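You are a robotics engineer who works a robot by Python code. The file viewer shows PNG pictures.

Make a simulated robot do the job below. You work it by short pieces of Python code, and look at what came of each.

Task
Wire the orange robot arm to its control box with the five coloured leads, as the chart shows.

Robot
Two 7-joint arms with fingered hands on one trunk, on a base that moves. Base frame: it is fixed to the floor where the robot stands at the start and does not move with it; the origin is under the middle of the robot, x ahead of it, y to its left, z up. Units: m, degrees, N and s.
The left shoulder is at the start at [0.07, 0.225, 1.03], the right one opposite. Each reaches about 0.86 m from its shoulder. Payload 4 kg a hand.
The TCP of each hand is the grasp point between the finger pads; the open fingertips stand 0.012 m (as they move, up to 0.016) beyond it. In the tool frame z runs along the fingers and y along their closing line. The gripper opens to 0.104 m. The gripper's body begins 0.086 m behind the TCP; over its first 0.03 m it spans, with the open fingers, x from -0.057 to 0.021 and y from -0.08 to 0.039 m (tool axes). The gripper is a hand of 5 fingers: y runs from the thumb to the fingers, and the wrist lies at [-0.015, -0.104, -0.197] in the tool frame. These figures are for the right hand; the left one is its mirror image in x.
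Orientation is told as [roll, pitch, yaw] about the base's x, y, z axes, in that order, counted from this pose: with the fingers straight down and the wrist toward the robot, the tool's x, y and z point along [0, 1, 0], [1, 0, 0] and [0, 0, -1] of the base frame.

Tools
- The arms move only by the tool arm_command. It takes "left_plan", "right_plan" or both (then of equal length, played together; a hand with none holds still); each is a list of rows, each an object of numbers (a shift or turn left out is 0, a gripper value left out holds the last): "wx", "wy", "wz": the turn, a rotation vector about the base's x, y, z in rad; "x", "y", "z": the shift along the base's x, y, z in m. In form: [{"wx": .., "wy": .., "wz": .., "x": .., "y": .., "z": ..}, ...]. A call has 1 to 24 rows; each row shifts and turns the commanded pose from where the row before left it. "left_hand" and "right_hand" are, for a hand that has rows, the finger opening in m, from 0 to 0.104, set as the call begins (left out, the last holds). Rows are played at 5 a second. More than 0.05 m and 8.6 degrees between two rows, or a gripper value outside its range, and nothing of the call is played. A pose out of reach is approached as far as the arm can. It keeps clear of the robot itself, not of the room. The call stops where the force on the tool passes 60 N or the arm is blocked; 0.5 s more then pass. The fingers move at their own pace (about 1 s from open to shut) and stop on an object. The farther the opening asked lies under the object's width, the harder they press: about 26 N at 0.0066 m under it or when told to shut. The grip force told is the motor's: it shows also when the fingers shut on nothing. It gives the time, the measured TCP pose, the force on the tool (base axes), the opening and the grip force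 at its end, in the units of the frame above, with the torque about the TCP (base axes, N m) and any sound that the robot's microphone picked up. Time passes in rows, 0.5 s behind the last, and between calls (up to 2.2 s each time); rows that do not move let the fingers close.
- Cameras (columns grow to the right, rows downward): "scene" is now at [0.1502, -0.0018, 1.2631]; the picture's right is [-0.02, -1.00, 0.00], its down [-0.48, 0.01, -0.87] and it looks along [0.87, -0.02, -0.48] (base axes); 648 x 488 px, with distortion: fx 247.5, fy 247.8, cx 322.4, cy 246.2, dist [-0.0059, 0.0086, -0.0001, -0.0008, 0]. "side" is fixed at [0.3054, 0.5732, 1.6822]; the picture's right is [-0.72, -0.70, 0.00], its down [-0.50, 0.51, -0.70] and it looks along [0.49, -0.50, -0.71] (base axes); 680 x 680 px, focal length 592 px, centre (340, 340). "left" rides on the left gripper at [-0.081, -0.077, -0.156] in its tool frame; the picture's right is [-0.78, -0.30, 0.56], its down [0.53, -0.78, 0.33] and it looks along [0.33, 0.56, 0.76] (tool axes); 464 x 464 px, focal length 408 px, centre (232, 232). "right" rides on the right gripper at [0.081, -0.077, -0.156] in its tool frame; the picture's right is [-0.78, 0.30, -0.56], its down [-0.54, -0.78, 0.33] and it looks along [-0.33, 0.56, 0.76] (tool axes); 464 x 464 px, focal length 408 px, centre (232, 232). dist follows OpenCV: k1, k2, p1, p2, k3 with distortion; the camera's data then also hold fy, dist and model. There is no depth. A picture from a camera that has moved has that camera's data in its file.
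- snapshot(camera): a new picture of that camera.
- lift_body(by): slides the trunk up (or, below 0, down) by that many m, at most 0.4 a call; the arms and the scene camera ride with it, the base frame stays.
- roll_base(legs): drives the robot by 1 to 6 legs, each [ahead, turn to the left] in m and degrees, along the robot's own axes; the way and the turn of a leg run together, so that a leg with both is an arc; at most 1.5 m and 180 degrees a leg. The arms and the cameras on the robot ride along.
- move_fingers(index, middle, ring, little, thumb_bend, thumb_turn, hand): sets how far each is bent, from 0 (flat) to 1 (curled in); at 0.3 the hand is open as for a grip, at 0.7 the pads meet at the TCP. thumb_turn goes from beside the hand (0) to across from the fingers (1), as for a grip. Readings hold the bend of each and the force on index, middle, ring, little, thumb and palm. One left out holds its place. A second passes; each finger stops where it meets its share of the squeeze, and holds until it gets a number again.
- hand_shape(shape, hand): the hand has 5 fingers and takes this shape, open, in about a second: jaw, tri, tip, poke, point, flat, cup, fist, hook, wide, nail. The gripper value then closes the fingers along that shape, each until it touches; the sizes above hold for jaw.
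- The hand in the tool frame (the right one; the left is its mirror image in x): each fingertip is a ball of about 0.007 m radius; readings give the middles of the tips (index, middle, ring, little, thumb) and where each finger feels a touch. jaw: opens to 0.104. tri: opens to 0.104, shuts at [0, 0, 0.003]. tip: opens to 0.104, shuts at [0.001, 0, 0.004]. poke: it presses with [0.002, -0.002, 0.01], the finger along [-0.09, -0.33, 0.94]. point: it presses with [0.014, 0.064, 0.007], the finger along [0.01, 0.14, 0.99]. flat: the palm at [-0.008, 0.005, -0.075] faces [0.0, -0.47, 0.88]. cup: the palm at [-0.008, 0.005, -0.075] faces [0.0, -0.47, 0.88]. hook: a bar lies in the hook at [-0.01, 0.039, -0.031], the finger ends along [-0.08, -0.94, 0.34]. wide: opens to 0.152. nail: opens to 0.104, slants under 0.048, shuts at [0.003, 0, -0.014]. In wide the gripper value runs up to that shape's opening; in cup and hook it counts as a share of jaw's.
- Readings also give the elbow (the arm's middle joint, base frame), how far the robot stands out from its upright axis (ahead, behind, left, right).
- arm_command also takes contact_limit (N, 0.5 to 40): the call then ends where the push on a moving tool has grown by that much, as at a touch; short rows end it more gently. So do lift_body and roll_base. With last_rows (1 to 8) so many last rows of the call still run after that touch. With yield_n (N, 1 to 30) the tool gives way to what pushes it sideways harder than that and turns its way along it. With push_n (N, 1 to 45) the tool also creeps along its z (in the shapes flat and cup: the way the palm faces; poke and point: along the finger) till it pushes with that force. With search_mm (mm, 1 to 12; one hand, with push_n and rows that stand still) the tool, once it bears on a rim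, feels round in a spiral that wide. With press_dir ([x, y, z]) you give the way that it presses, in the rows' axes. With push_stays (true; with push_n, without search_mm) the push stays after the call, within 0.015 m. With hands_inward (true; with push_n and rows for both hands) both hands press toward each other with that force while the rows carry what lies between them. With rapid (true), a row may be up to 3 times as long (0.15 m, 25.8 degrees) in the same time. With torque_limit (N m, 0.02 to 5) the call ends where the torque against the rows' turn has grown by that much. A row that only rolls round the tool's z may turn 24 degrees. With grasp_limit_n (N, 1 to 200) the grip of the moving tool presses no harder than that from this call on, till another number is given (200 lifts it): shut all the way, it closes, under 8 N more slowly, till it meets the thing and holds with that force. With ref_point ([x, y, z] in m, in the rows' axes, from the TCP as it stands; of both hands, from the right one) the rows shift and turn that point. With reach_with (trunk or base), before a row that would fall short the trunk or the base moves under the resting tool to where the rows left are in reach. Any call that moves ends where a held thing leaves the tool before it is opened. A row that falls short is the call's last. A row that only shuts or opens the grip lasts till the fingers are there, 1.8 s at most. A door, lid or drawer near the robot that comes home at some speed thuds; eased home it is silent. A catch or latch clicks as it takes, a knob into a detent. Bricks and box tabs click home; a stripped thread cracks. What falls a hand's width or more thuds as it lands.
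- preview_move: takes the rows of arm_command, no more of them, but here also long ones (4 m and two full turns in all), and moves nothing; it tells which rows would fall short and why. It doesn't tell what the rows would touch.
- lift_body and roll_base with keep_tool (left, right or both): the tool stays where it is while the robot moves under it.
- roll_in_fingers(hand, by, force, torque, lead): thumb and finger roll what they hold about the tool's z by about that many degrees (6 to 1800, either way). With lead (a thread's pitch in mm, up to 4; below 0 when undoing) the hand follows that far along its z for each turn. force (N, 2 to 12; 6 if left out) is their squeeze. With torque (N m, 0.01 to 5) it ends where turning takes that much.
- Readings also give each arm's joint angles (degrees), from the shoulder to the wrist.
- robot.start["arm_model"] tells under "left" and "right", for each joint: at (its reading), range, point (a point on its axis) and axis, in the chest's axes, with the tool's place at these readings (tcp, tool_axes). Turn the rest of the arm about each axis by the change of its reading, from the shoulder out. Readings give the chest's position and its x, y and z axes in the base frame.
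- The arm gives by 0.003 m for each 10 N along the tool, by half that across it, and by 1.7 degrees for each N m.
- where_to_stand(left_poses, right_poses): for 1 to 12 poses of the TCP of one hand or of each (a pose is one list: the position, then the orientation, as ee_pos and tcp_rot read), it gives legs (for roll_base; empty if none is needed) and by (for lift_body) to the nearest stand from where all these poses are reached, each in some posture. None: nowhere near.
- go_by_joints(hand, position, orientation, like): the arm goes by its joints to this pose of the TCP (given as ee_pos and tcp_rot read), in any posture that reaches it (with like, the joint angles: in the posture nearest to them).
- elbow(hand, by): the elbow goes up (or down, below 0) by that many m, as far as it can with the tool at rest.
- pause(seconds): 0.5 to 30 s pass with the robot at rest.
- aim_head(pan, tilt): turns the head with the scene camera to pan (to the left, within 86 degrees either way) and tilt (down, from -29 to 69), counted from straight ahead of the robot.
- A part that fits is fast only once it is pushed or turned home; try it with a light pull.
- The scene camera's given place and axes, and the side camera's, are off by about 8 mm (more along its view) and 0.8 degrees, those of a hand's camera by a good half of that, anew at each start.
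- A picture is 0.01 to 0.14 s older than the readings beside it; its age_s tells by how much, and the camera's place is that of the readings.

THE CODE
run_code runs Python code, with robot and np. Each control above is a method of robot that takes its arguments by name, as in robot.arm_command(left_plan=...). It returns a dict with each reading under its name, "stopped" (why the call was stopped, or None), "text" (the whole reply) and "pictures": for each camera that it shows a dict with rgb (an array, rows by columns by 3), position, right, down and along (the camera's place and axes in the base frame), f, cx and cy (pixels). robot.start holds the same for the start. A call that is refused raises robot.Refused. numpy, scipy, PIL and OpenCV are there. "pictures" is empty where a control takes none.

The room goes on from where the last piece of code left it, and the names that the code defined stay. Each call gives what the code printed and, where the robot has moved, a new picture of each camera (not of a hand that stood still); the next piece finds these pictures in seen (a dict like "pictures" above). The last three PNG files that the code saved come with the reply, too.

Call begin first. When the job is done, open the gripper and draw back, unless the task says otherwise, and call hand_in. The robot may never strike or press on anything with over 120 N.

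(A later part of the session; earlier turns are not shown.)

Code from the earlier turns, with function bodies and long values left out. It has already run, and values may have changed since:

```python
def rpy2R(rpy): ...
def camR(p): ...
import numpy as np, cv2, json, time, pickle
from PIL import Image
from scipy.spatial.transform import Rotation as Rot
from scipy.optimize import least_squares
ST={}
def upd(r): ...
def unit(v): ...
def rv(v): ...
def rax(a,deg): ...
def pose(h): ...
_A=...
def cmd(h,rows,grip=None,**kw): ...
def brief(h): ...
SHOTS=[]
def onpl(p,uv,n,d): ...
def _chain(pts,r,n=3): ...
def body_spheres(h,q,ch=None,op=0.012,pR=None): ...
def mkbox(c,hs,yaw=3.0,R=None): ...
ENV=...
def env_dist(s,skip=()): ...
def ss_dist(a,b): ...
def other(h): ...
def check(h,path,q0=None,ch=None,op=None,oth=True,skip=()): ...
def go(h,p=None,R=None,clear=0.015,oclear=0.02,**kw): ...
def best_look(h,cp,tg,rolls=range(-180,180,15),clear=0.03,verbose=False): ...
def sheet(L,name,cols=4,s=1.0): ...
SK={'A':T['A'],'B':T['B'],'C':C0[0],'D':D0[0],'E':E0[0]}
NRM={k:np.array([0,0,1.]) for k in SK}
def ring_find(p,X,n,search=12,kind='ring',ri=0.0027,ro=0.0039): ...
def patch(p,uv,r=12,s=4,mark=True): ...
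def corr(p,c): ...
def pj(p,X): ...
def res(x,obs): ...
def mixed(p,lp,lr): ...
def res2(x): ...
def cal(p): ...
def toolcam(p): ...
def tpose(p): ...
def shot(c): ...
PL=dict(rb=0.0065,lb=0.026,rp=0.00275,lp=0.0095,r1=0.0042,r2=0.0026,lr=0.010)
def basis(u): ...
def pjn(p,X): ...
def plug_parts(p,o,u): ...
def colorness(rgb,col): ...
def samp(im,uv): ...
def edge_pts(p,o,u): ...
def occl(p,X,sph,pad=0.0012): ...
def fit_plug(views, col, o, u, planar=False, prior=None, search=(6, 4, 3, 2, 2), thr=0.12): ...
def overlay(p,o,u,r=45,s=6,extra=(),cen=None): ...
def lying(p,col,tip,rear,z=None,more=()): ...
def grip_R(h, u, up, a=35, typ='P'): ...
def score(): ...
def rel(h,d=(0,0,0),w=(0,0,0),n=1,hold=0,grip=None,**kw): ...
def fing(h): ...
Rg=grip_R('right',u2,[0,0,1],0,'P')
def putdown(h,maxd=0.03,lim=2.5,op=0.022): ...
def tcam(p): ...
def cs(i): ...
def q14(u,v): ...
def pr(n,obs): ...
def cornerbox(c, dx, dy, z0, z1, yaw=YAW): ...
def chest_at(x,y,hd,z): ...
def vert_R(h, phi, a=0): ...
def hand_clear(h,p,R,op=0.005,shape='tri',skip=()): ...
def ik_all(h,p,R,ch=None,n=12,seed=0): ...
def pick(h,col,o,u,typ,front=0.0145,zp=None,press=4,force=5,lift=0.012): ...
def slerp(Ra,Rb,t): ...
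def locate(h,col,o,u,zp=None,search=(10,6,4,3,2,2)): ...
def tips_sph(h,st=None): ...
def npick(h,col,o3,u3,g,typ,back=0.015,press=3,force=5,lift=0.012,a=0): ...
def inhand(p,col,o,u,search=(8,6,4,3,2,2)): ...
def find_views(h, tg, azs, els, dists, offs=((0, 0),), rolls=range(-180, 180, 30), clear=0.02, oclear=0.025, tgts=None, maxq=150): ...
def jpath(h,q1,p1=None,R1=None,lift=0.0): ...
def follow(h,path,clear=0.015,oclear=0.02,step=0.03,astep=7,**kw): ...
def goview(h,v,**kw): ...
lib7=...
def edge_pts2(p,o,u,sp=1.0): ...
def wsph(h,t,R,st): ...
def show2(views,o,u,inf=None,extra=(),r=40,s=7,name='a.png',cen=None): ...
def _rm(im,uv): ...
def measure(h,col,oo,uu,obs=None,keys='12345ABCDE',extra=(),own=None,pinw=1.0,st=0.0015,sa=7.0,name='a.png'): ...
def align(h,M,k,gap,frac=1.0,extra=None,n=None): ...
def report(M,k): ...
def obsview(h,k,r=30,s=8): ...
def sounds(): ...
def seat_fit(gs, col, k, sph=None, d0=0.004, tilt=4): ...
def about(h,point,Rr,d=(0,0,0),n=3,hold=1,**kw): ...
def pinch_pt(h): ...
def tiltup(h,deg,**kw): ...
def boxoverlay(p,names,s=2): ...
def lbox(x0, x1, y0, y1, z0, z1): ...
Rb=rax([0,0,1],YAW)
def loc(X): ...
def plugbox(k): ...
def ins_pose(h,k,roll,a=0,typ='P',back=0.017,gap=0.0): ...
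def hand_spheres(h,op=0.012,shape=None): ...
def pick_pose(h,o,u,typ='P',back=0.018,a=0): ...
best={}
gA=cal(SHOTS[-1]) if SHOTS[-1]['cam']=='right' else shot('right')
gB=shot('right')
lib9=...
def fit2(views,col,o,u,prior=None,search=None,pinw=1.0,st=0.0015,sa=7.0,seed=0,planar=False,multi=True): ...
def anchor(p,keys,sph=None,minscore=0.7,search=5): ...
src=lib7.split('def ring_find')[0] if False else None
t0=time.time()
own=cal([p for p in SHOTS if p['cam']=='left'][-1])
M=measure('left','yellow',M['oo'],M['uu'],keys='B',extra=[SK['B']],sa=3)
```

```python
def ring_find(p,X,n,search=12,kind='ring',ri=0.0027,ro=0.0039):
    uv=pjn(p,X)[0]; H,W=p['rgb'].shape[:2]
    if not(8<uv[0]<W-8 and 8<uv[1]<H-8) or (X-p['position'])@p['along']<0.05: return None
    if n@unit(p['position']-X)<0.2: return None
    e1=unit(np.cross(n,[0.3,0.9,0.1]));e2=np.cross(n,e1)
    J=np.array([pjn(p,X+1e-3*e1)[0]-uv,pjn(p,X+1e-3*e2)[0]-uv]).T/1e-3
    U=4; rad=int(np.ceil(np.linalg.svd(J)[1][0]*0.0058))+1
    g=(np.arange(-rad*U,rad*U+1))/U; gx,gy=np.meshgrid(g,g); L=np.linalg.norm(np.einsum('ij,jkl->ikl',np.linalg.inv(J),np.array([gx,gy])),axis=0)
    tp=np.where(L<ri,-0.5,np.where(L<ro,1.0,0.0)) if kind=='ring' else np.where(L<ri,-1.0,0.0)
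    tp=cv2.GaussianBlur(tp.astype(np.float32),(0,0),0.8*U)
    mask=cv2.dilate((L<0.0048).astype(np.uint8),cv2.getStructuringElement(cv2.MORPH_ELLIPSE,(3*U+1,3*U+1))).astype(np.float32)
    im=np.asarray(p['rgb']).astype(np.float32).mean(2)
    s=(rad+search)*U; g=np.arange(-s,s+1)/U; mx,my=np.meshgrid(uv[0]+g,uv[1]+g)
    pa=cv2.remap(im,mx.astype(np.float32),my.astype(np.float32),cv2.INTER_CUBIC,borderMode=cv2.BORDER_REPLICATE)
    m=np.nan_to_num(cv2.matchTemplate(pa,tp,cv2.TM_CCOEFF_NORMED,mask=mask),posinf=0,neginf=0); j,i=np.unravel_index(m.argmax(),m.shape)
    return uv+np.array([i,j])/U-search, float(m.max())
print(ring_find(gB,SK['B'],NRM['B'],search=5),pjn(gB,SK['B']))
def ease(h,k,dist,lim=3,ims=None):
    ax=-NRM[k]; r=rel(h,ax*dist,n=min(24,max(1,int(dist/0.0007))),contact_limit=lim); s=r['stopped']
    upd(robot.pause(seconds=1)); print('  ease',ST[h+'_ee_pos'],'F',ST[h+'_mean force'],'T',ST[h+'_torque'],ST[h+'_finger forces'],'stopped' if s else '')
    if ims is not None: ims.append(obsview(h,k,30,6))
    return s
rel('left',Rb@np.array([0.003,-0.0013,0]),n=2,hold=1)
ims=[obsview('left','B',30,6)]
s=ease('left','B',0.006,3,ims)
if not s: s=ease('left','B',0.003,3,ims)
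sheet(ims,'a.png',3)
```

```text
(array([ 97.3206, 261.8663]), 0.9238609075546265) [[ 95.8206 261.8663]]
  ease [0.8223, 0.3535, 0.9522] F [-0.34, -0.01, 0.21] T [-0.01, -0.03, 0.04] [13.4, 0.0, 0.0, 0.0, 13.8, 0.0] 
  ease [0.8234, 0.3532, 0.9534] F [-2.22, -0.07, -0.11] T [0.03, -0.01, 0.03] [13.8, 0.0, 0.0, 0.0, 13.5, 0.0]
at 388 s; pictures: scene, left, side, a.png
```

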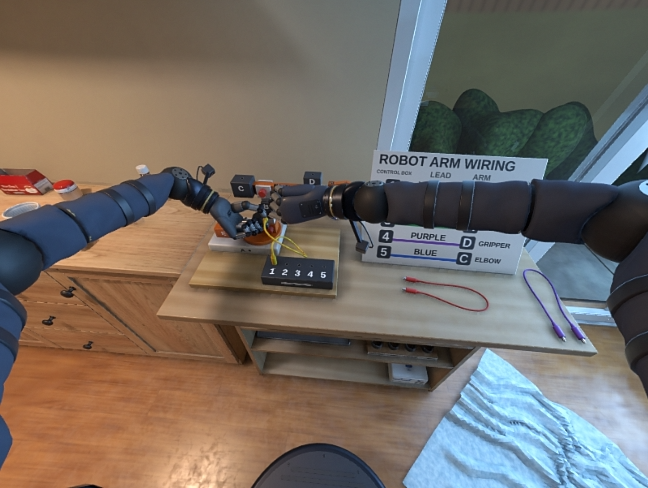

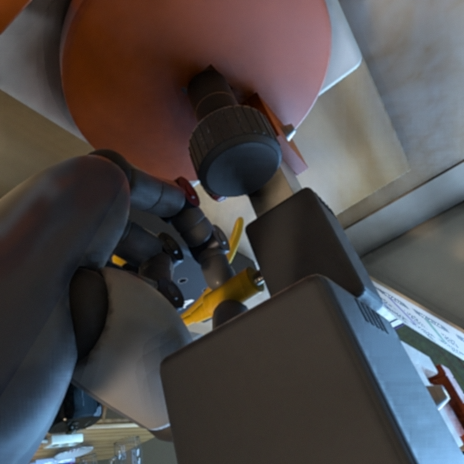

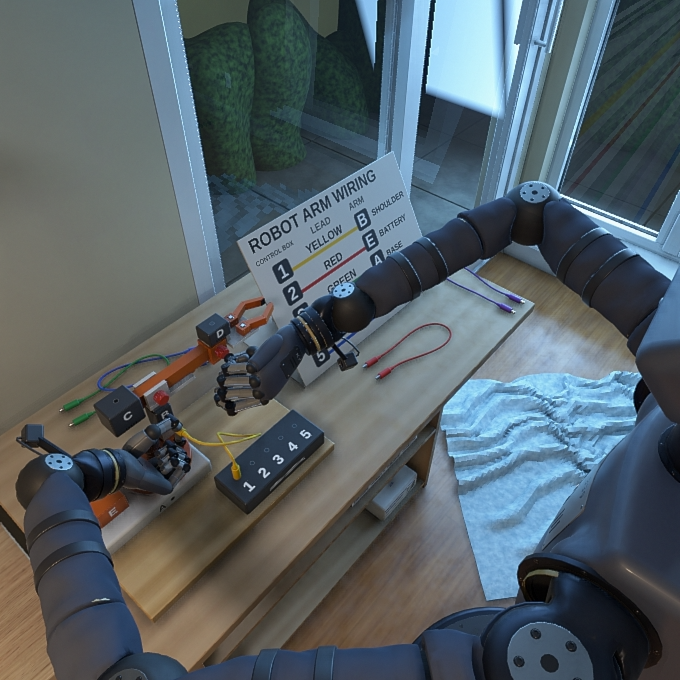

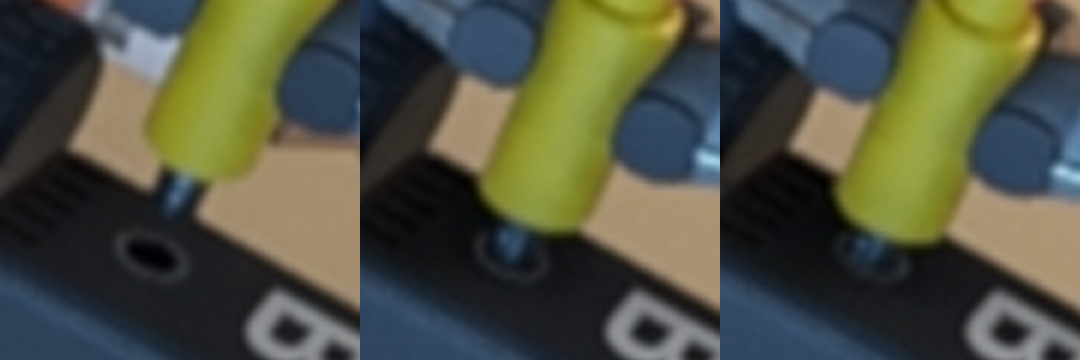

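```python
def swing(h,k,deg,**kw):
    # turn the hand about the pinch line, away from the socket's face
    t,R=pose(h); axis=unit(np.cross(NRM[k],R[:,2])); return about(h,pinch_pt(h),rax(axis,deg),**kw)
def push(h,k,steps,fmax=13,d=0.0012,tmax=0.3,ims=None,every=1):
    ax=-NRM[k]
    for i in range(steps):
        r=rel(h,ax*d,n=1,hold=3); F=np.array(ST[h+'_mean force']); t,R=pose(h); Tq=np.array(ST[h+'_torque'])-np.cross(pinch_pt(h)-t,F)
        print('  push',i,'pos %.1f'%((t-SK[k])@ax*1000),'Fax %.1f'%(-F@ax),'lat',(F-ax*(F@ax)).round(1),'T',Tq.round(2),ST[h+'_finger forces'],ST[h+'_opening'],sounds())
        if ims is not None and i%every==0: ims.append(obsview(h,k,30,5))
        if r['stopped'] or np.linalg.norm(F)>fmax or np.linalg.norm(Tq)>tmax: break
ims=[]
push('left','B',2,ims=ims)
cmd('left',[{}]*5,0.0,grasp_limit_n=22)
swing('left','B',6); t,R=pose('left'); print(hand_clear('left',t,R,0.005,'nail'),hand_clear('left',t-NRM['B']*0.005,R,0.005,'nail'))
push('left','B',6,ims=ims)
sheet(ims,'a.png',4)
```

```text
push 0 pos -27.3 Fax 3.5 lat [ 0.  -0.3 -0.7] T [ 0.02 -0.03 -0.03] [13.8, 0.0, 0.1, 0.0, 13.6, 0.0] 0.0045 []
  push 1 pos -27.5 Fax 4.8 lat [ 0.  -0.2 -0.3] T [0.01 0.02 0.02] [13.9, 0.0, 0.0, 0.0, 13.7, 0.0] 0.0045 []
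(0.007, 'C:25') (0.0026, 'C:25')
  push 0 pos -23.9 Fax 2.6 lat [ 0.  -0.8  1.4] T [-0.   -0.01  0.01] [19.9, 0.0, 0.0, 0.1, 20.4, 0.0] 0.0047 []
  push 1 pos -23.4 Fax 4.4 lat [ 0.1 -0.9  0.9] T [ 0.   -0.02 -0.01] [20.1, 0.0, 0.0, 0.0, 20.7, 0.0] 0.0048 []
  push 2 pos -22.9 Fax 5.8 lat [ 0.  -0.4  0.8] T [ 0.01 -0.01  0.05] [20.3, 0.0, 0.0, 0.1, 21.0, 0.0] 0.0048 []
  push 3 pos -22.5 Fax 7.6 lat [ 0.  -0.4  0.4] T [0.   0.01 0.01] [20.7, 0.0, 0.1, 0.1, 20.6, 0.0] 0.0048 []
  push 4 pos -22.0 Fax 8.9 lat [ 0.  -0.2  0. ] T [-0.03  0.01 -0.  ] [20.7, 0.1, 0.0, 0.0, 20.7, 0.0] 0.0048 []
  push 5 pos -21.1 Fax 10.8 lat [-0.   0.2 -0.3] T [ 0.01 -0.02 -0.01] [20.7, 0.0, 0.0, 0.1, 20.6, 0.0] 0.0048 []
at 397 s; pictures: scene, left, side, a.png
```

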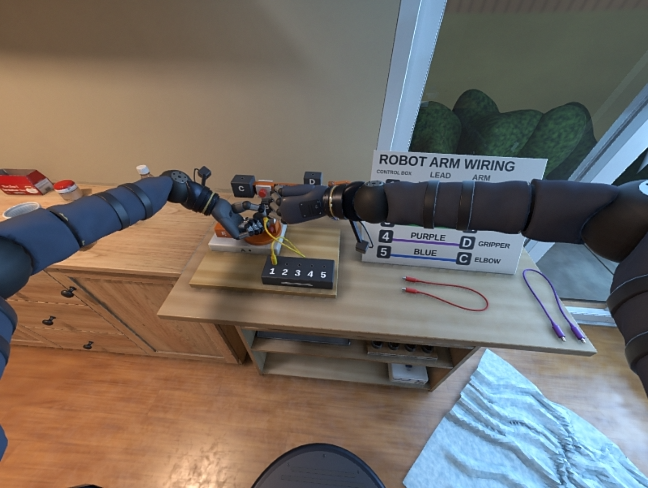

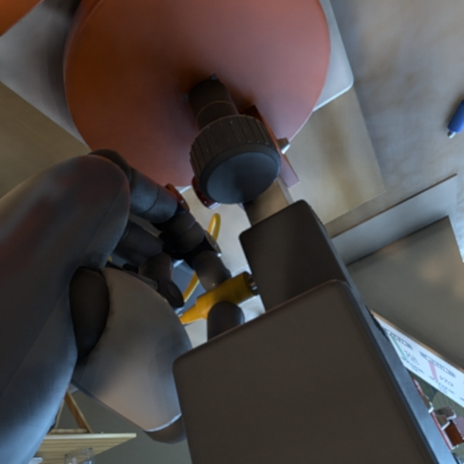

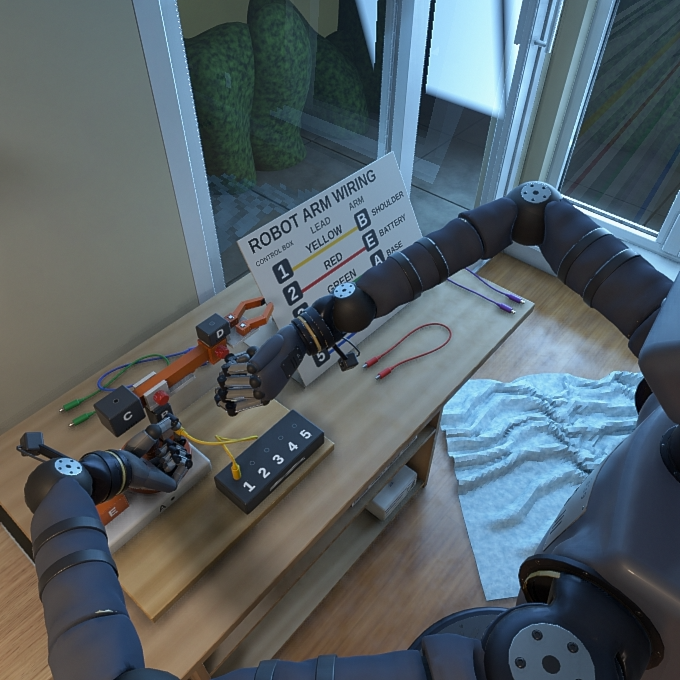

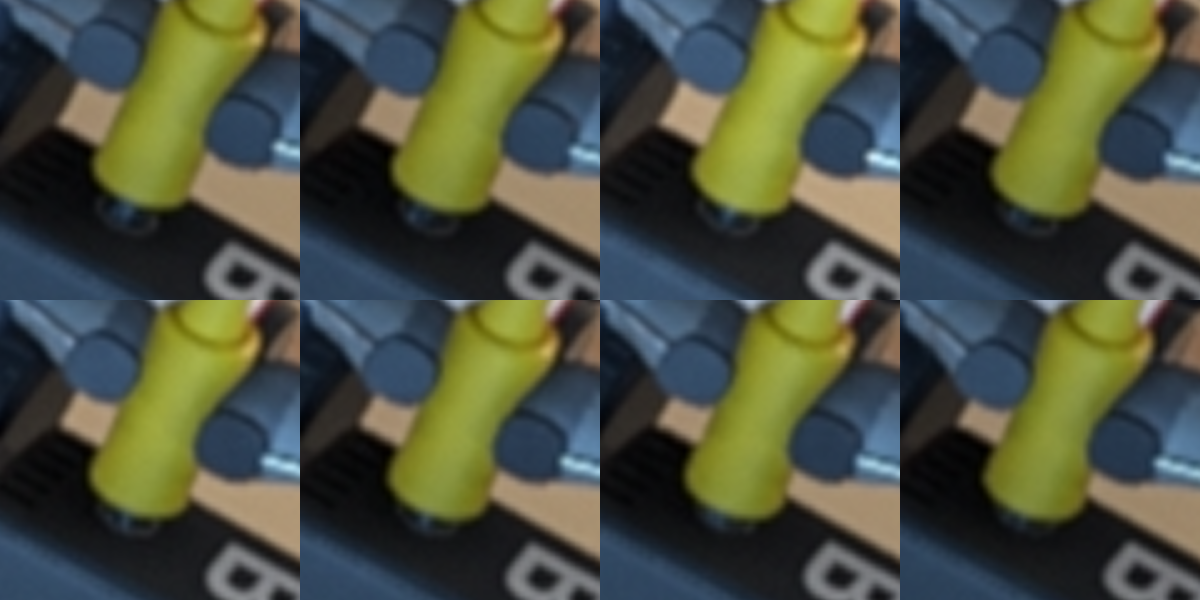

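```python
ims=[]
push('left','B',6,fmax=14.5,ims=ims)
sheet(ims,'a.png',3); fing('left')
```

```text
push 0 pos -20.6 Fax 11.4 lat [ 0.  -0.2 -0.6] T [0.02 0.01 0.01] [20.4, 0.0, 0.0, 0.0, 20.5, 0.1] 0.0048 []
  push 1 pos -20.9 Fax 13.5 lat [-0.   0.1 -0.2] T [0.   0.01 0.  ] [20.4, 0.0, 0.0, 0.0, 20.8, 0.0] 0.0048 []
  push 2 pos -19.7 Fax 15.0 lat [-0.1  0.9  0.9] T [-0.01  0.05 -0.01] [19.7, 0.0, 0.0, 0.1, 21.9, 0.0] 0.0049 []
  left open 0.0049 gf 22.2 ff [19.7, 0.0, 0.0, 0.1, 21.9, 0.0] F [-14.98, -0.03, 0.91] tips [-0.0034, 0.0085, -0.014] [-0.0015, -0.0126, -0.0162] ['left_touch: [[-0.0031, 0.0043, -0.0139], -, -, -, [-0.0018, -0.0067, -0.0155]]']
at 400 s; pictures: scene, side, a.png
```

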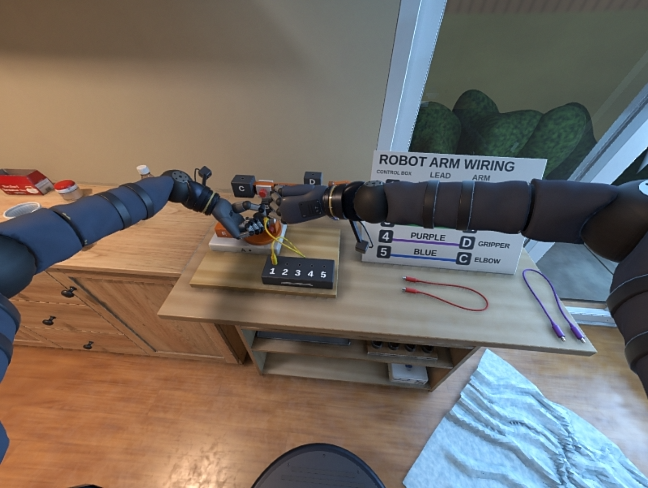

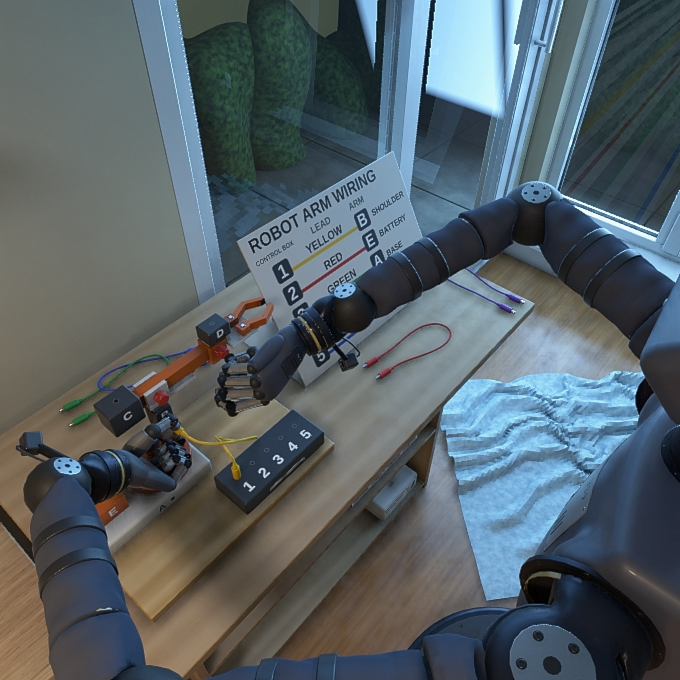

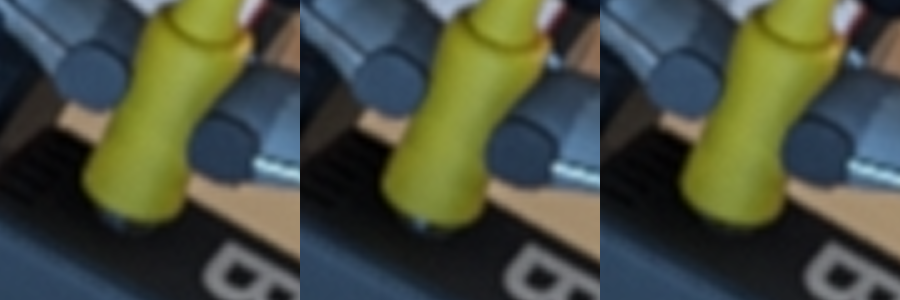

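```python
M=measure('left','yellow',M['oo']*[0.85,1,1],unit([-1,-0.03,0.05]),keys='',extra=[SK['B']],sa=4,pinw=0.0); report(M,'B')
print(loc(M['o']),Rb.T@M['u'])
g=shot('right'); g['cx']+=1.5
t,R=pose('left'); o,u,inf,views=seat_fit([g],'yellow','B',wsph('left',t,R,ST),0.003,8); print(loc(o),Rb.T@u,inf)
```

```text
no anchor in left
   no anchor in right
plug world [0.8459 0.3679 0.9547] [0.993  0.1045 0.0555] tip [0.8548 0.3688 0.9552] | tool [-0.0157 -0.0025 -0.0123] [-0.9942 -0.0763  0.0757] [(124, 0.36), (106, 0.53)] 0.427 [[-1.0, -0.8], [1.0, 1.2]] [(np.float64(0.431), 0.7), (np.float64(0.428), 0.5), (np.float64(0.426), 0.1), (np.float64(0.426), 1.0), (np.float64(0.424), 0.5)]
   tip-socket mm [ 4.15 -1.58  0.09] depth 4.1 lateral 1.8 tilt 4.1
[-0.0049 -0.0022  0.9547] [0.9975 0.0446 0.0555]
[-0.0014  0.      0.9547] [ 0.9926 -0.0727  0.0977] {'n': [(94, 0.49)], 'rms': 0.485, 'med': [[0.0, -0.0]], 'alt': [(np.float64(0.494), 0.5), (np.float64(0.486), 0.0), (np.float64(0.482), 0.2), (np.float64(0.482), 0.4), (np.float64(0.478), 0.1)]}
at 401 s; pictures: scene, side, a.png
```

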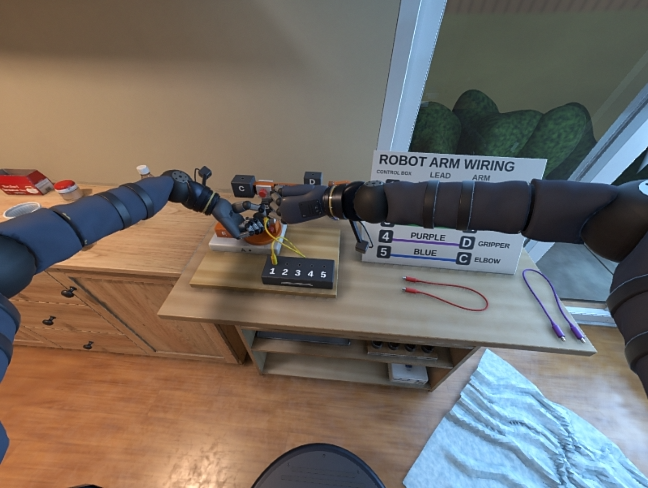

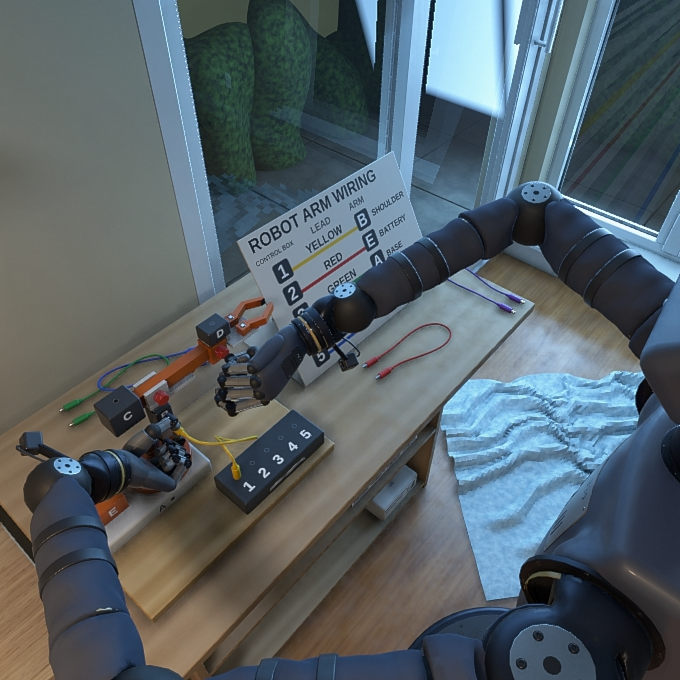

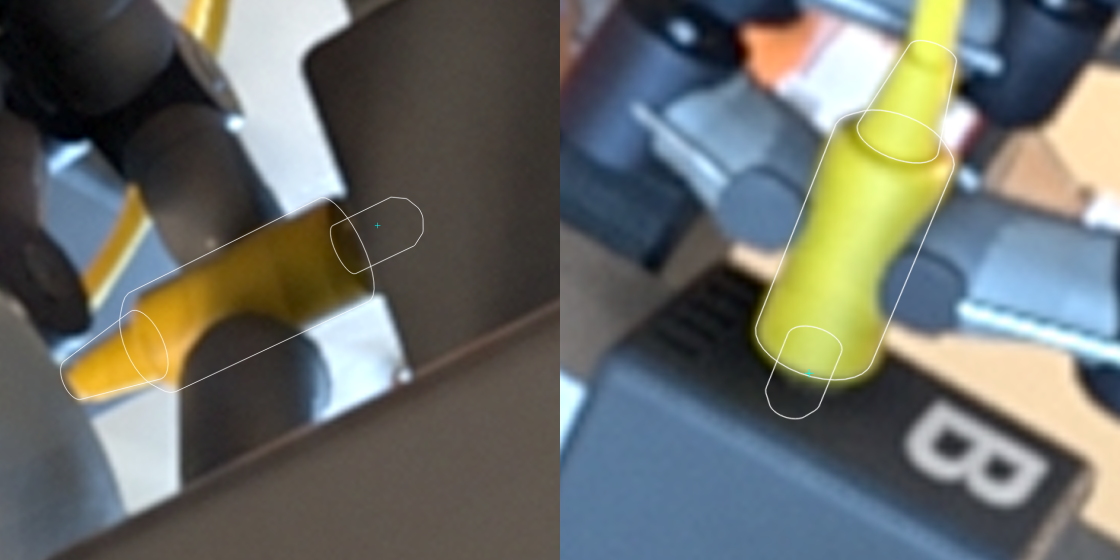

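```python
ims=[]
rel('left',[0,0.0006,0.0012],n=2,hold=3); print(ST['left_ee_pos'],ST['left_mean force'],ST['left_torque']); ims.append(obsview('left','B',30,5))
cmd('left',[{}]*4,0.0,grasp_limit_n=200); fing('left')
swing('left','B',3,hold=3); print(ST['left_ee_pos'],ST['left_mean force'],ST['left_torque']); ims.append(obsview('left','B',30,5))
push('left','B',4,fmax=18,ims=ims)
sheet(ims,'a.png',3); fing('left')
```

```text
[0.8351, 0.3546, 0.9534] [-9.41, -0.23, -0.44] [-0.03, 0.03, 0.16]
  left open 0.0048 gf 26.1 ff [22.7, 0.0, 0.0, 0.1, 22.7, 0.1] F [-9.75, -0.32, -0.47] tips [-0.0034, 0.0085, -0.014] [-0.0023, -0.0118, -0.0154] ['left_touch: [[-0.0038, 0.0037, -0.0134], -, -, -, [-0.0026, -0.0068, -0.0145]]']
[0.8365, 0.3542, 0.9532] [-9.44, -0.77, -0.07] [0.01, 0.01, 0.12]
  push 0 pos -14.9 Fax 10.9 lat [ 0.  -0.6 -0.1] T [-0.01 -0.01 -0.04] [22.7, 0.1, 0.0, 0.0, 22.7, 0.1] 0.0049 []
  push 1 pos -14.6 Fax 13.4 lat [ 0.  -0.1  0.2] T [ 0.01  0.03 -0.03] [22.5, 0.0, 0.0, 0.1, 22.9, 0.1] 0.0049 []
  push 2 pos -15.8 Fax 15.8 lat [-0.   0.7  0.1] T [ 0.01  0.04 -0.06] [22.6, 0.1, 0.0, 0.1, 23.5, 0.0] 0.005 []
  push 3 pos -15.5 Fax 16.7 lat [-0.   0.6 -0.3] T [ 0.    0.06 -0.06] [22.6, 0.0, 0.0, 0.1, 23.4, 0.1] 0.005 []
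  left open 0.005 gf 25.9 ff [22.6, 0.0, 0.0, 0.1, 23.4, 0.1] F [-16.74, -0.39, -0.27] tips [-0.0034, 0.0085, -0.014] [-0.0028, -0.0106, -0.0152] ['left_touch: [[-0.0044, 0.0034, -0.0147], -, -, -, [-0.0023, -0.0072, -0.0152]]']
at 408 s; pictures: scene, left, side, a.png
```

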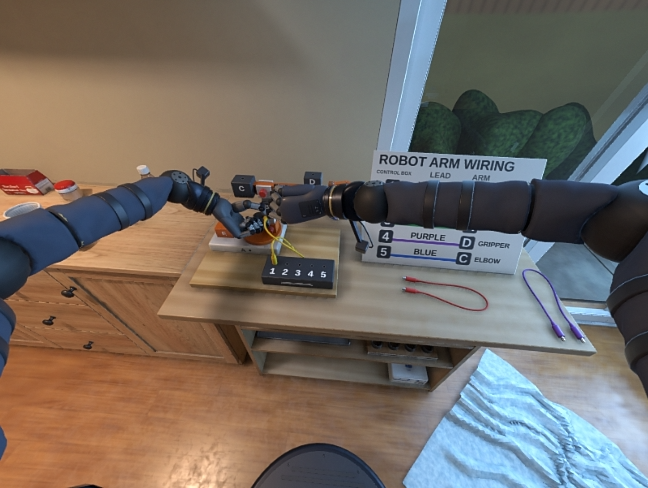

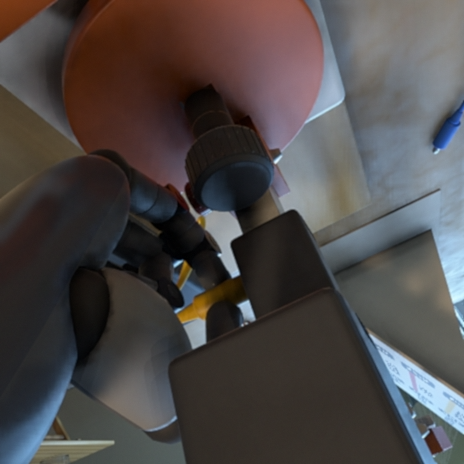

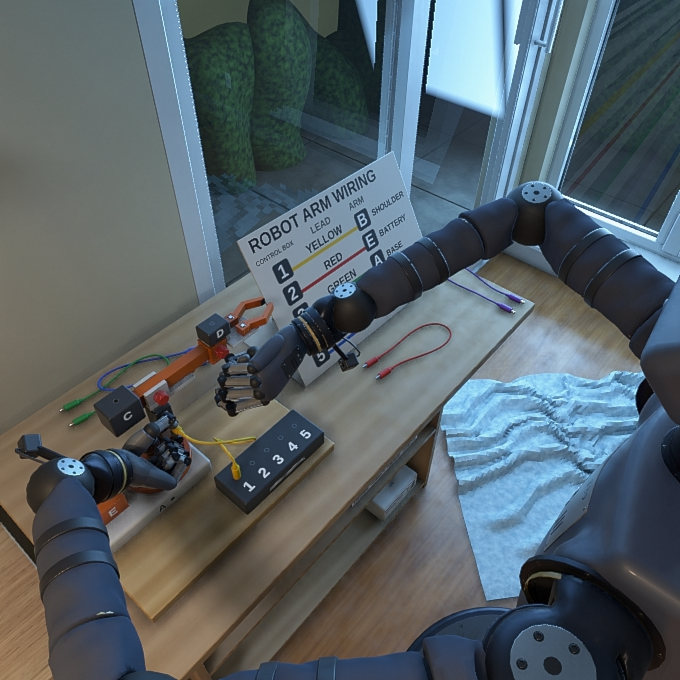

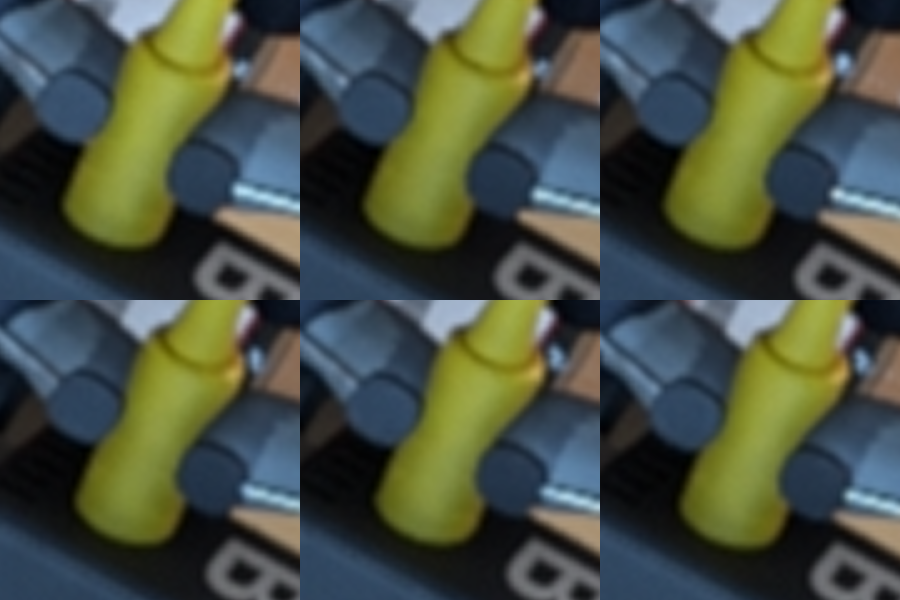

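```python
def unload(h,k,to=2.0):
    ax=-NRM[k]
    for i in range(6):
        f=-np.array(ST[h+'_mean force'])@ax
        if f<to: break
        rel(h,-ax*min(0.004,f*0.0005),n=2,hold=3)
    print('  unloaded',ST[h+'_mean force'])
unload('left','B')
cmd('left',[{}]*5,0.019); fing('left')
rel('left',NRM['B']*0.012,n=4,contact_limit=3); brief('left')
t,R=pose('left'); rel('left',-R[:,2]*0.03+NRM['B']*0.01,n=6,contact_limit=3); brief('left')
go('left',pose('left')[0]+[-0.03,0.02,0.02],clear=0.005,quiet=True)
upd(robot.pause(seconds=0.5)); gl=shot('left'); gr=shot('right'); gr['cx']+=1.5; gr['sig']=0.0003
o,u,inf,views=seat_fit([gr,gl],'yellow','B',None,0.0005); print(loc(o),Rb.T@u,inf)
show2(views,o,u,extra=[SK['B']])
```

```text
unloaded [-1.34, -0.41, -1.27]
  left open 0.02 gf 0.2 ff [0.0, 0.0, 0.1, 0.0, 0.0, 0.0] F [-0.43, -0.03, -0.52] tips [-0.0028, 0.017, -0.0143] [-0.002, -0.0181, -0.0149] []
left pos [0.8225, 0.3546, 0.9535] rot [80.7, 89.0, -175.9] F [0.0, -0.8, 1.0] open 0.02 gf 0.1 q [80.9, 51.2, -91.5, 74.0, 139.1, -58.9, 103.3] stop None
left pos [0.8064, 0.3827, 0.954] rot [83.0, 88.9, -173.7] F [-0.3, 0.1, 0.6] open 0.02 gf 0.1 q [80.0, 55.4, -90.4, 75.4, 139.5, -61.2, 101.2] stop None
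[ 0.0009 -0.0003  0.955 ] [ 0.9997  0.0186 -0.015 ] {'n': [(129, 0.52), (183, 0.5)], 'rms': 0.492, 'med': [[-0.5, -0.2], [1.0, 3.2]], 'alt': [(np.float64(0.492), 0.2), (np.float64(0.492), 0.2), (np.float64(0.491), 0.2), (np.float64(0.491), 0.0), (np.float64(0.49), 0.2)]}
at 417 s; pictures: scene, left, side, a.png
```

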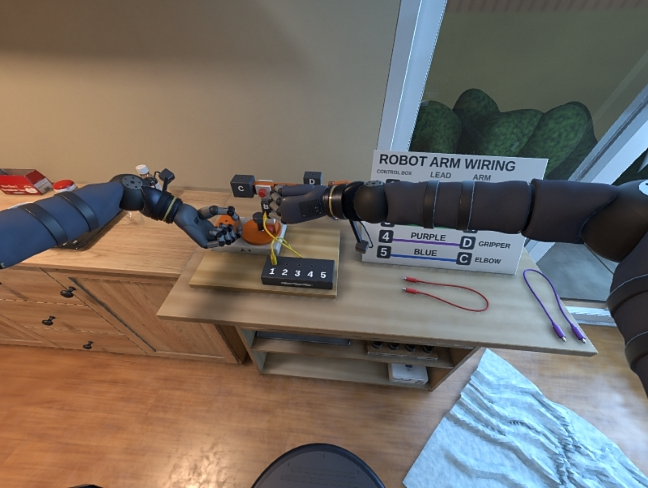

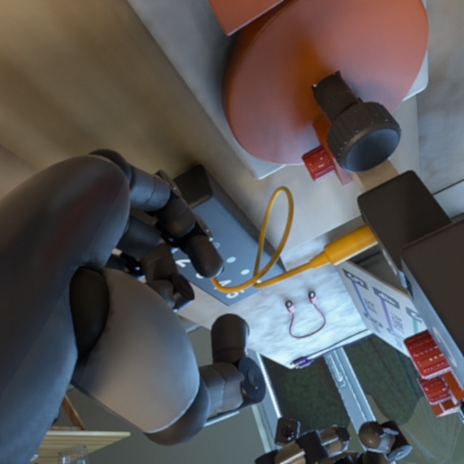

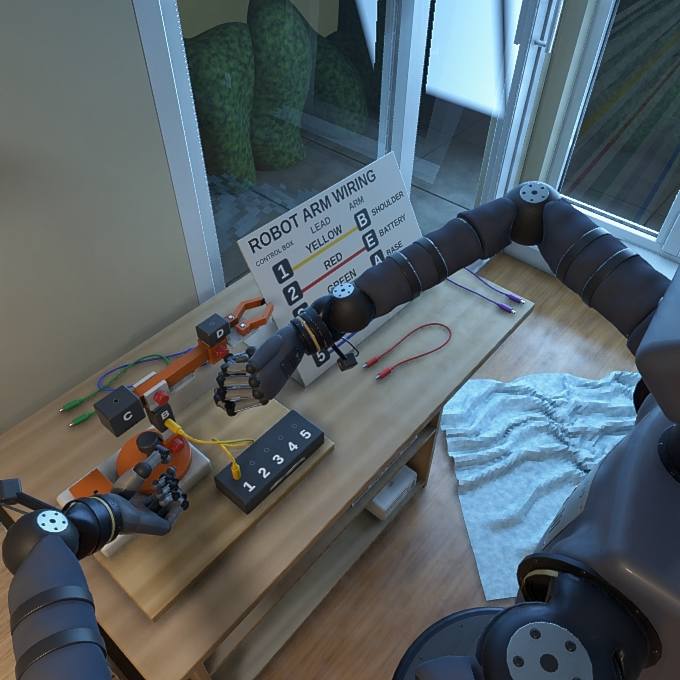

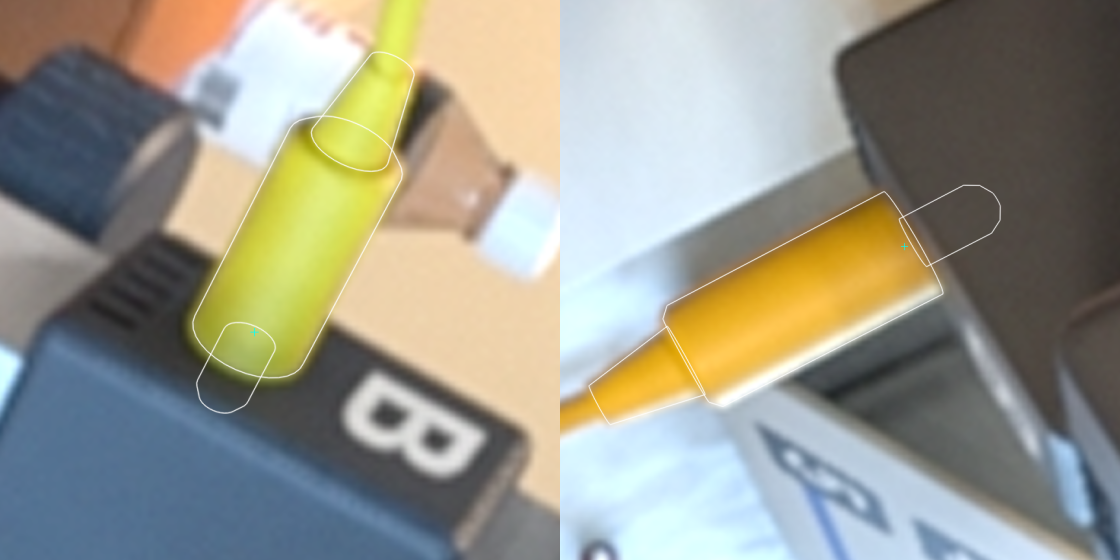

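```python
ENV['pB']=plugbox('B')
go('left',[0.68,0.45,1.05],slerp(pose('left')[1],rpy2R([0,-10,-20]),0.6),quiet=True,clear=0.01)
go('left',[0.62,0.45,1.08],rpy2R([0,-15,-15]),quiet=True)
go('right',[0.74,0.20,1.08],slerp(pose('right')[1],rpy2R([0,-10,20]),0.5),quiet=True,clear=0.008)
go('right',[0.64,-0.02,1.08],rpy2R([0,-15,15]),quiet=True)
gg=cs(23); og1,ug1,i1=lying(gg,'green',(149,100),(175,111)); og2,ug2,i2=lying(gg,'green',(163,80),(189,91)); print(og1,ug1,i1['rms'],og2,ug2,i2['rms'])
Image.fromarray(np.hstack([overlay(gg,og1,ug1,40,6),patch(gg,(270,135),80,3,False)])).save('a.png')
pg,Rg=pick_pose('right',og1+[-0.018,0,0],ug1); pg2,Rg2=pick_pose('right',og2,ug2)
pA,RA=ins_pose('right','A',-5,0,'P',0.018,0.0)
print(hand_clear('right',pg,Rg,0.022,'nail',('table',)),hand_clear('right',pg2,Rg2,0.022,'nail',('table',)),hand_clear('right',pA,RA,0.01,'nail'))
def best_posture(h,p,R,ch,n=8,skip=('table',)):
    out=[]
    for q in ik_all(h,p,R,ch,n):
        s,arm=body_spheres(h,q,ch); d=env_dist(arm,skip); m=np.minimum(q-_A[h]['rg'][:,0],_A[h]['rg'][:,1]-q).min(); out.append((round(d[0],3),d[1],round(m),q.round(0)))
    return sorted(out,key=lambda t:-min(t[0],0.05)-t[2]*0.0003)[:2]
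for b in [(0.36,0.6,0,1.28),(0.36,0.6,0,1.33),(0.36,0.55,15,1.30),(0.36,0.7,0,1.30),(0.30,0.62,15,1.25)]:
    ch=chest_at(*b); print(b); print('  near',best_posture('right',pg,Rg,ch)); print('  far',best_posture('right',pg2,Rg2,ch)); print('  A',best_posture('right',pA,RA,ch))
```

```text
Traceback (most recent call last):
  File "code75", line 6, in <module>
    go('right',[0.64,-0.02,1.08],rpy2R([0,-15,15]),quiet=True)
    ~~^^^^^^^^^^^^^^^^^^^^^^^^^^^^^^^^^^^^^^^^^^^^^^^^^^^^^^^^
RuntimeError: path check failed right {'ik': np.float64(0.0319), 'env': 0.1303, 'what': 'ycable:12', 'other': 0.217, 'q': array([ 90.,  65., -62., 142.,  68., -85.,  63.])}
at 425 s; pictures: scene, right, left, side
```

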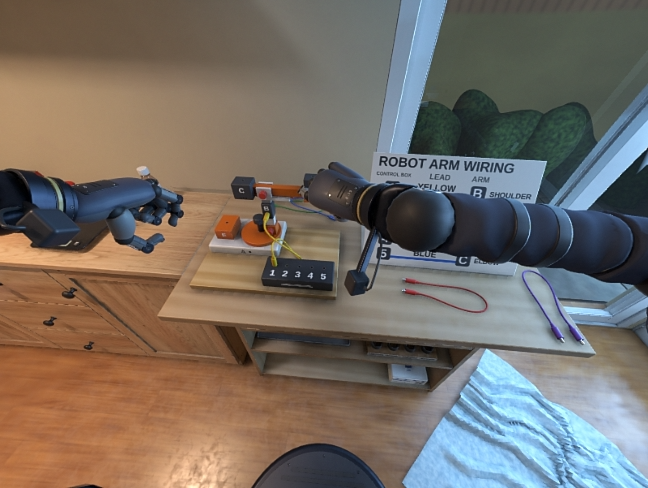

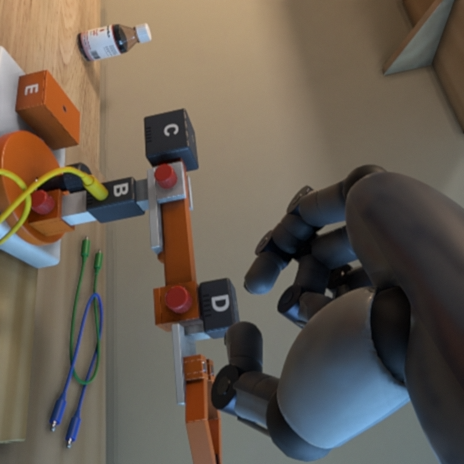

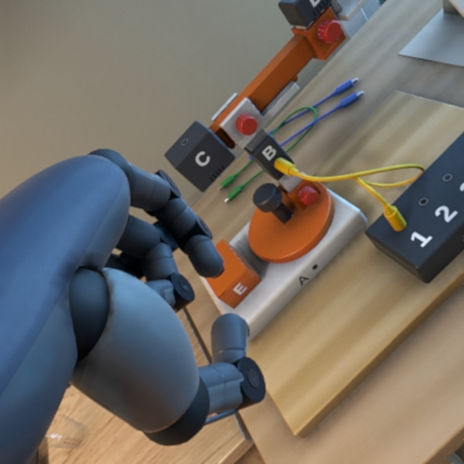

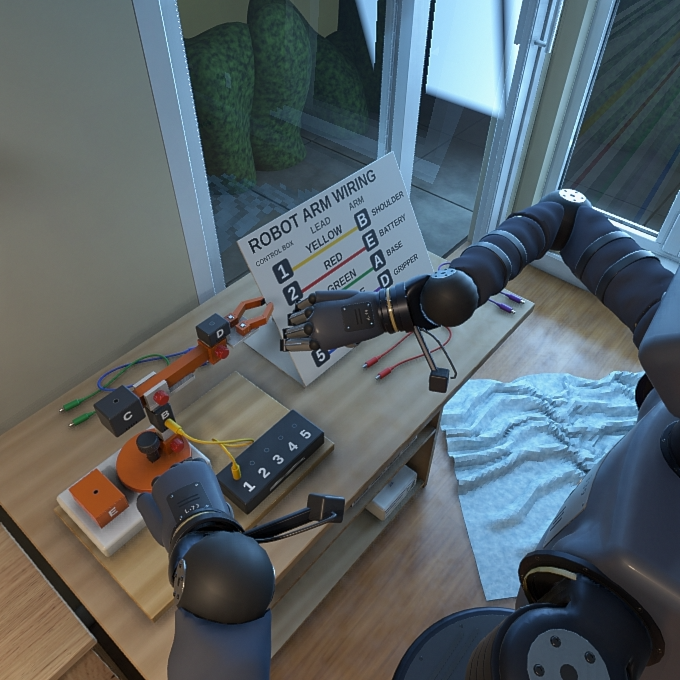

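```python
go('right',[0.72,0.0,1.06],rpy2R([0,-10,10]),quiet=True)
gg=cs(23); og1,ug1,i1=lying(gg,'green',(149,100),(175,111)); og2,ug2,i2=lying(gg,'green',(163,80),(189,91)); print(og1,ug1,i1['rms'],og2,ug2,i2['rms'])
Image.fromarray(np.hstack([overlay(gg,og1,ug1,40,6),patch(gg,(270,135),80,3,False)])).save('a.png')
pg,Rg=pick_pose('right',og1+[-0.018,0,0],ug1); pg2,Rg2=pick_pose('right',og2,ug2)
pA,RA=ins_pose('right','A',-5,0,'P',0.018,0.0)
print(hand_clear('right',pg,Rg,0.022,'nail',('table',)),hand_clear('right',pg2,Rg2,0.022,'nail',('table',)),hand_clear('right',pA,RA,0.01,'nail'))
def best_posture(h,p,R,ch,n=8,skip=('table',)):
    out=[]
    for q in ik_all(h,p,R,ch,n):
        s,arm=body_spheres(h,q,ch); d=env_dist(arm,skip); m=np.minimum(q-_A[h]['rg'][:,0],_A[h]['rg'][:,1]-q).min(); out.append((round(d[0],3),d[1],round(m),q.round(0).astype(int).tolist()))
    return sorted(out,key=lambda t:-min(t[0],0.05)-t[2]*0.0003)[:2]
for b in [(0.36,0.6,0,1.28),(0.36,0.6,0,1.33),(0.36,0.55,15,1.30),(0.36,0.7,0,1.30),(0.30,0.62,15,1.25)]:
    ch=chest_at(*b); print(b); print('  near',best_posture('right',pg,Rg,ch)); print('  far',best_posture('right',pg2,Rg2,ch)); print('  A',best_posture('right',pA,RA,ch))
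```

```text
[1.066 0.451 0.826] [0.1005 0.9949 0.    ] 0.19 [1.1074 0.4467 0.826 ] [0.1362 0.9907 0.    ] 0.21
(0.0089, 'C:70') (0.0294, 'wall:4') (0.006, 'base:6')
(0.36, 0.6, 0, 1.28)
  near [(-0.043, 'bracket:5', 46, [60, 23, -86, 58, 35, -46, 63]), (-0.045, 'bracket:5', 17, [58, 23, -81, 58, -147, 48, -120])]
  far [(-0.012, 'C:4', 6, [75, 4, -141, 27, 97, -25, 53]), (-0.028, 'C:4', 25, [64, 8, -87, 27, -130, 37, -134])]
  A [(0.07, 'C:7', 7, [2, -16, -14, 100, 120, 106, -95]), (0.07, 'C:7', 6, [2, -14, -17, 100, 123, 109, -93])]
(0.36, 0.6, 0, 1.33)
  near [(-0.027, 'C:6', 13, [73, 12, -134, 46, 56, -26, 86]), (-0.037, 'C:5', 41, [57, 18, -87, 46, 34, -39, 62])]
  far []
  A [(0.05, 'C:5', 21, [73, 16, -126, 92, -115, 94, -3]), (0.054, 'C:5', 8, [59, 23, -105, 92, -132, 107, -12])]
(0.36, 0.55, 15, 1.3)
  near [(-0.018, 'C:6', 9, [83, 30, -138, 71, 41, -35, 110]), (-0.019, 'C:6', 11, [82, 31, -136, 71, -140, 36, -71])]
  far [(0.01, 'C:5', 17, [76, 26, -130, 51, 57, -31, 89]), (0.013, 'C:5', 7, [80, 23, -140, 51, -118, 27, -86])]
  A [(0.07, 'C:7', 7, [-3, -15, -7, 104, 121, 108, -88]), (0.07, 'C:7', 6, [-3, -17, -6, 104, 119, 107, -89])]
(0.36, 0.7, 0, 1.3)
  near [(-0.044, 'C:5', 52, [59, 31, -86, 54, 43, -36, 52]), (-0.051, 'C:5', 18, [49, 29, -64, 54, -146, 42, -139])]
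  far [(-0.019, 'C:4', 7, [68, 9, -140, 13, 126, -22, 18]), (-0.025, 'C:4', 11, [62, 11, -79, 13, 65, -28, 20])]
  A [(0.057, 'C:6', 19, [74, 36, -122, 104, -126, 96, -11]), (0.058, 'C:6', 9, [65, 40, -109, 104, 47, -103, 163])]
(0.3, 0.62, 15, 1.25)
  near [(-0.043, 'bracket:5', 61, [60, 43, -82, 63, 42, -45, 61]), (-0.047, 'bracket:5', 23, [56, 42, -74, 63, -141, 47, -123])]
  far [(-0.01, 'C:4', 7, [80, 25, -140, 36, 98, -23, 52]), (-0.012, 'C:4', 7, [80, 2, 140, 36, -115, -19, -19])]
  A [(0.051, 'C:5', 16, [89, 39, -131, 107, -109, 92, -3]), (0.051, 'C:5', 8, [71, 46, -107, 107, -121, 107, -10])]
at 427 s; pictures: scene, right, side, a.png
```

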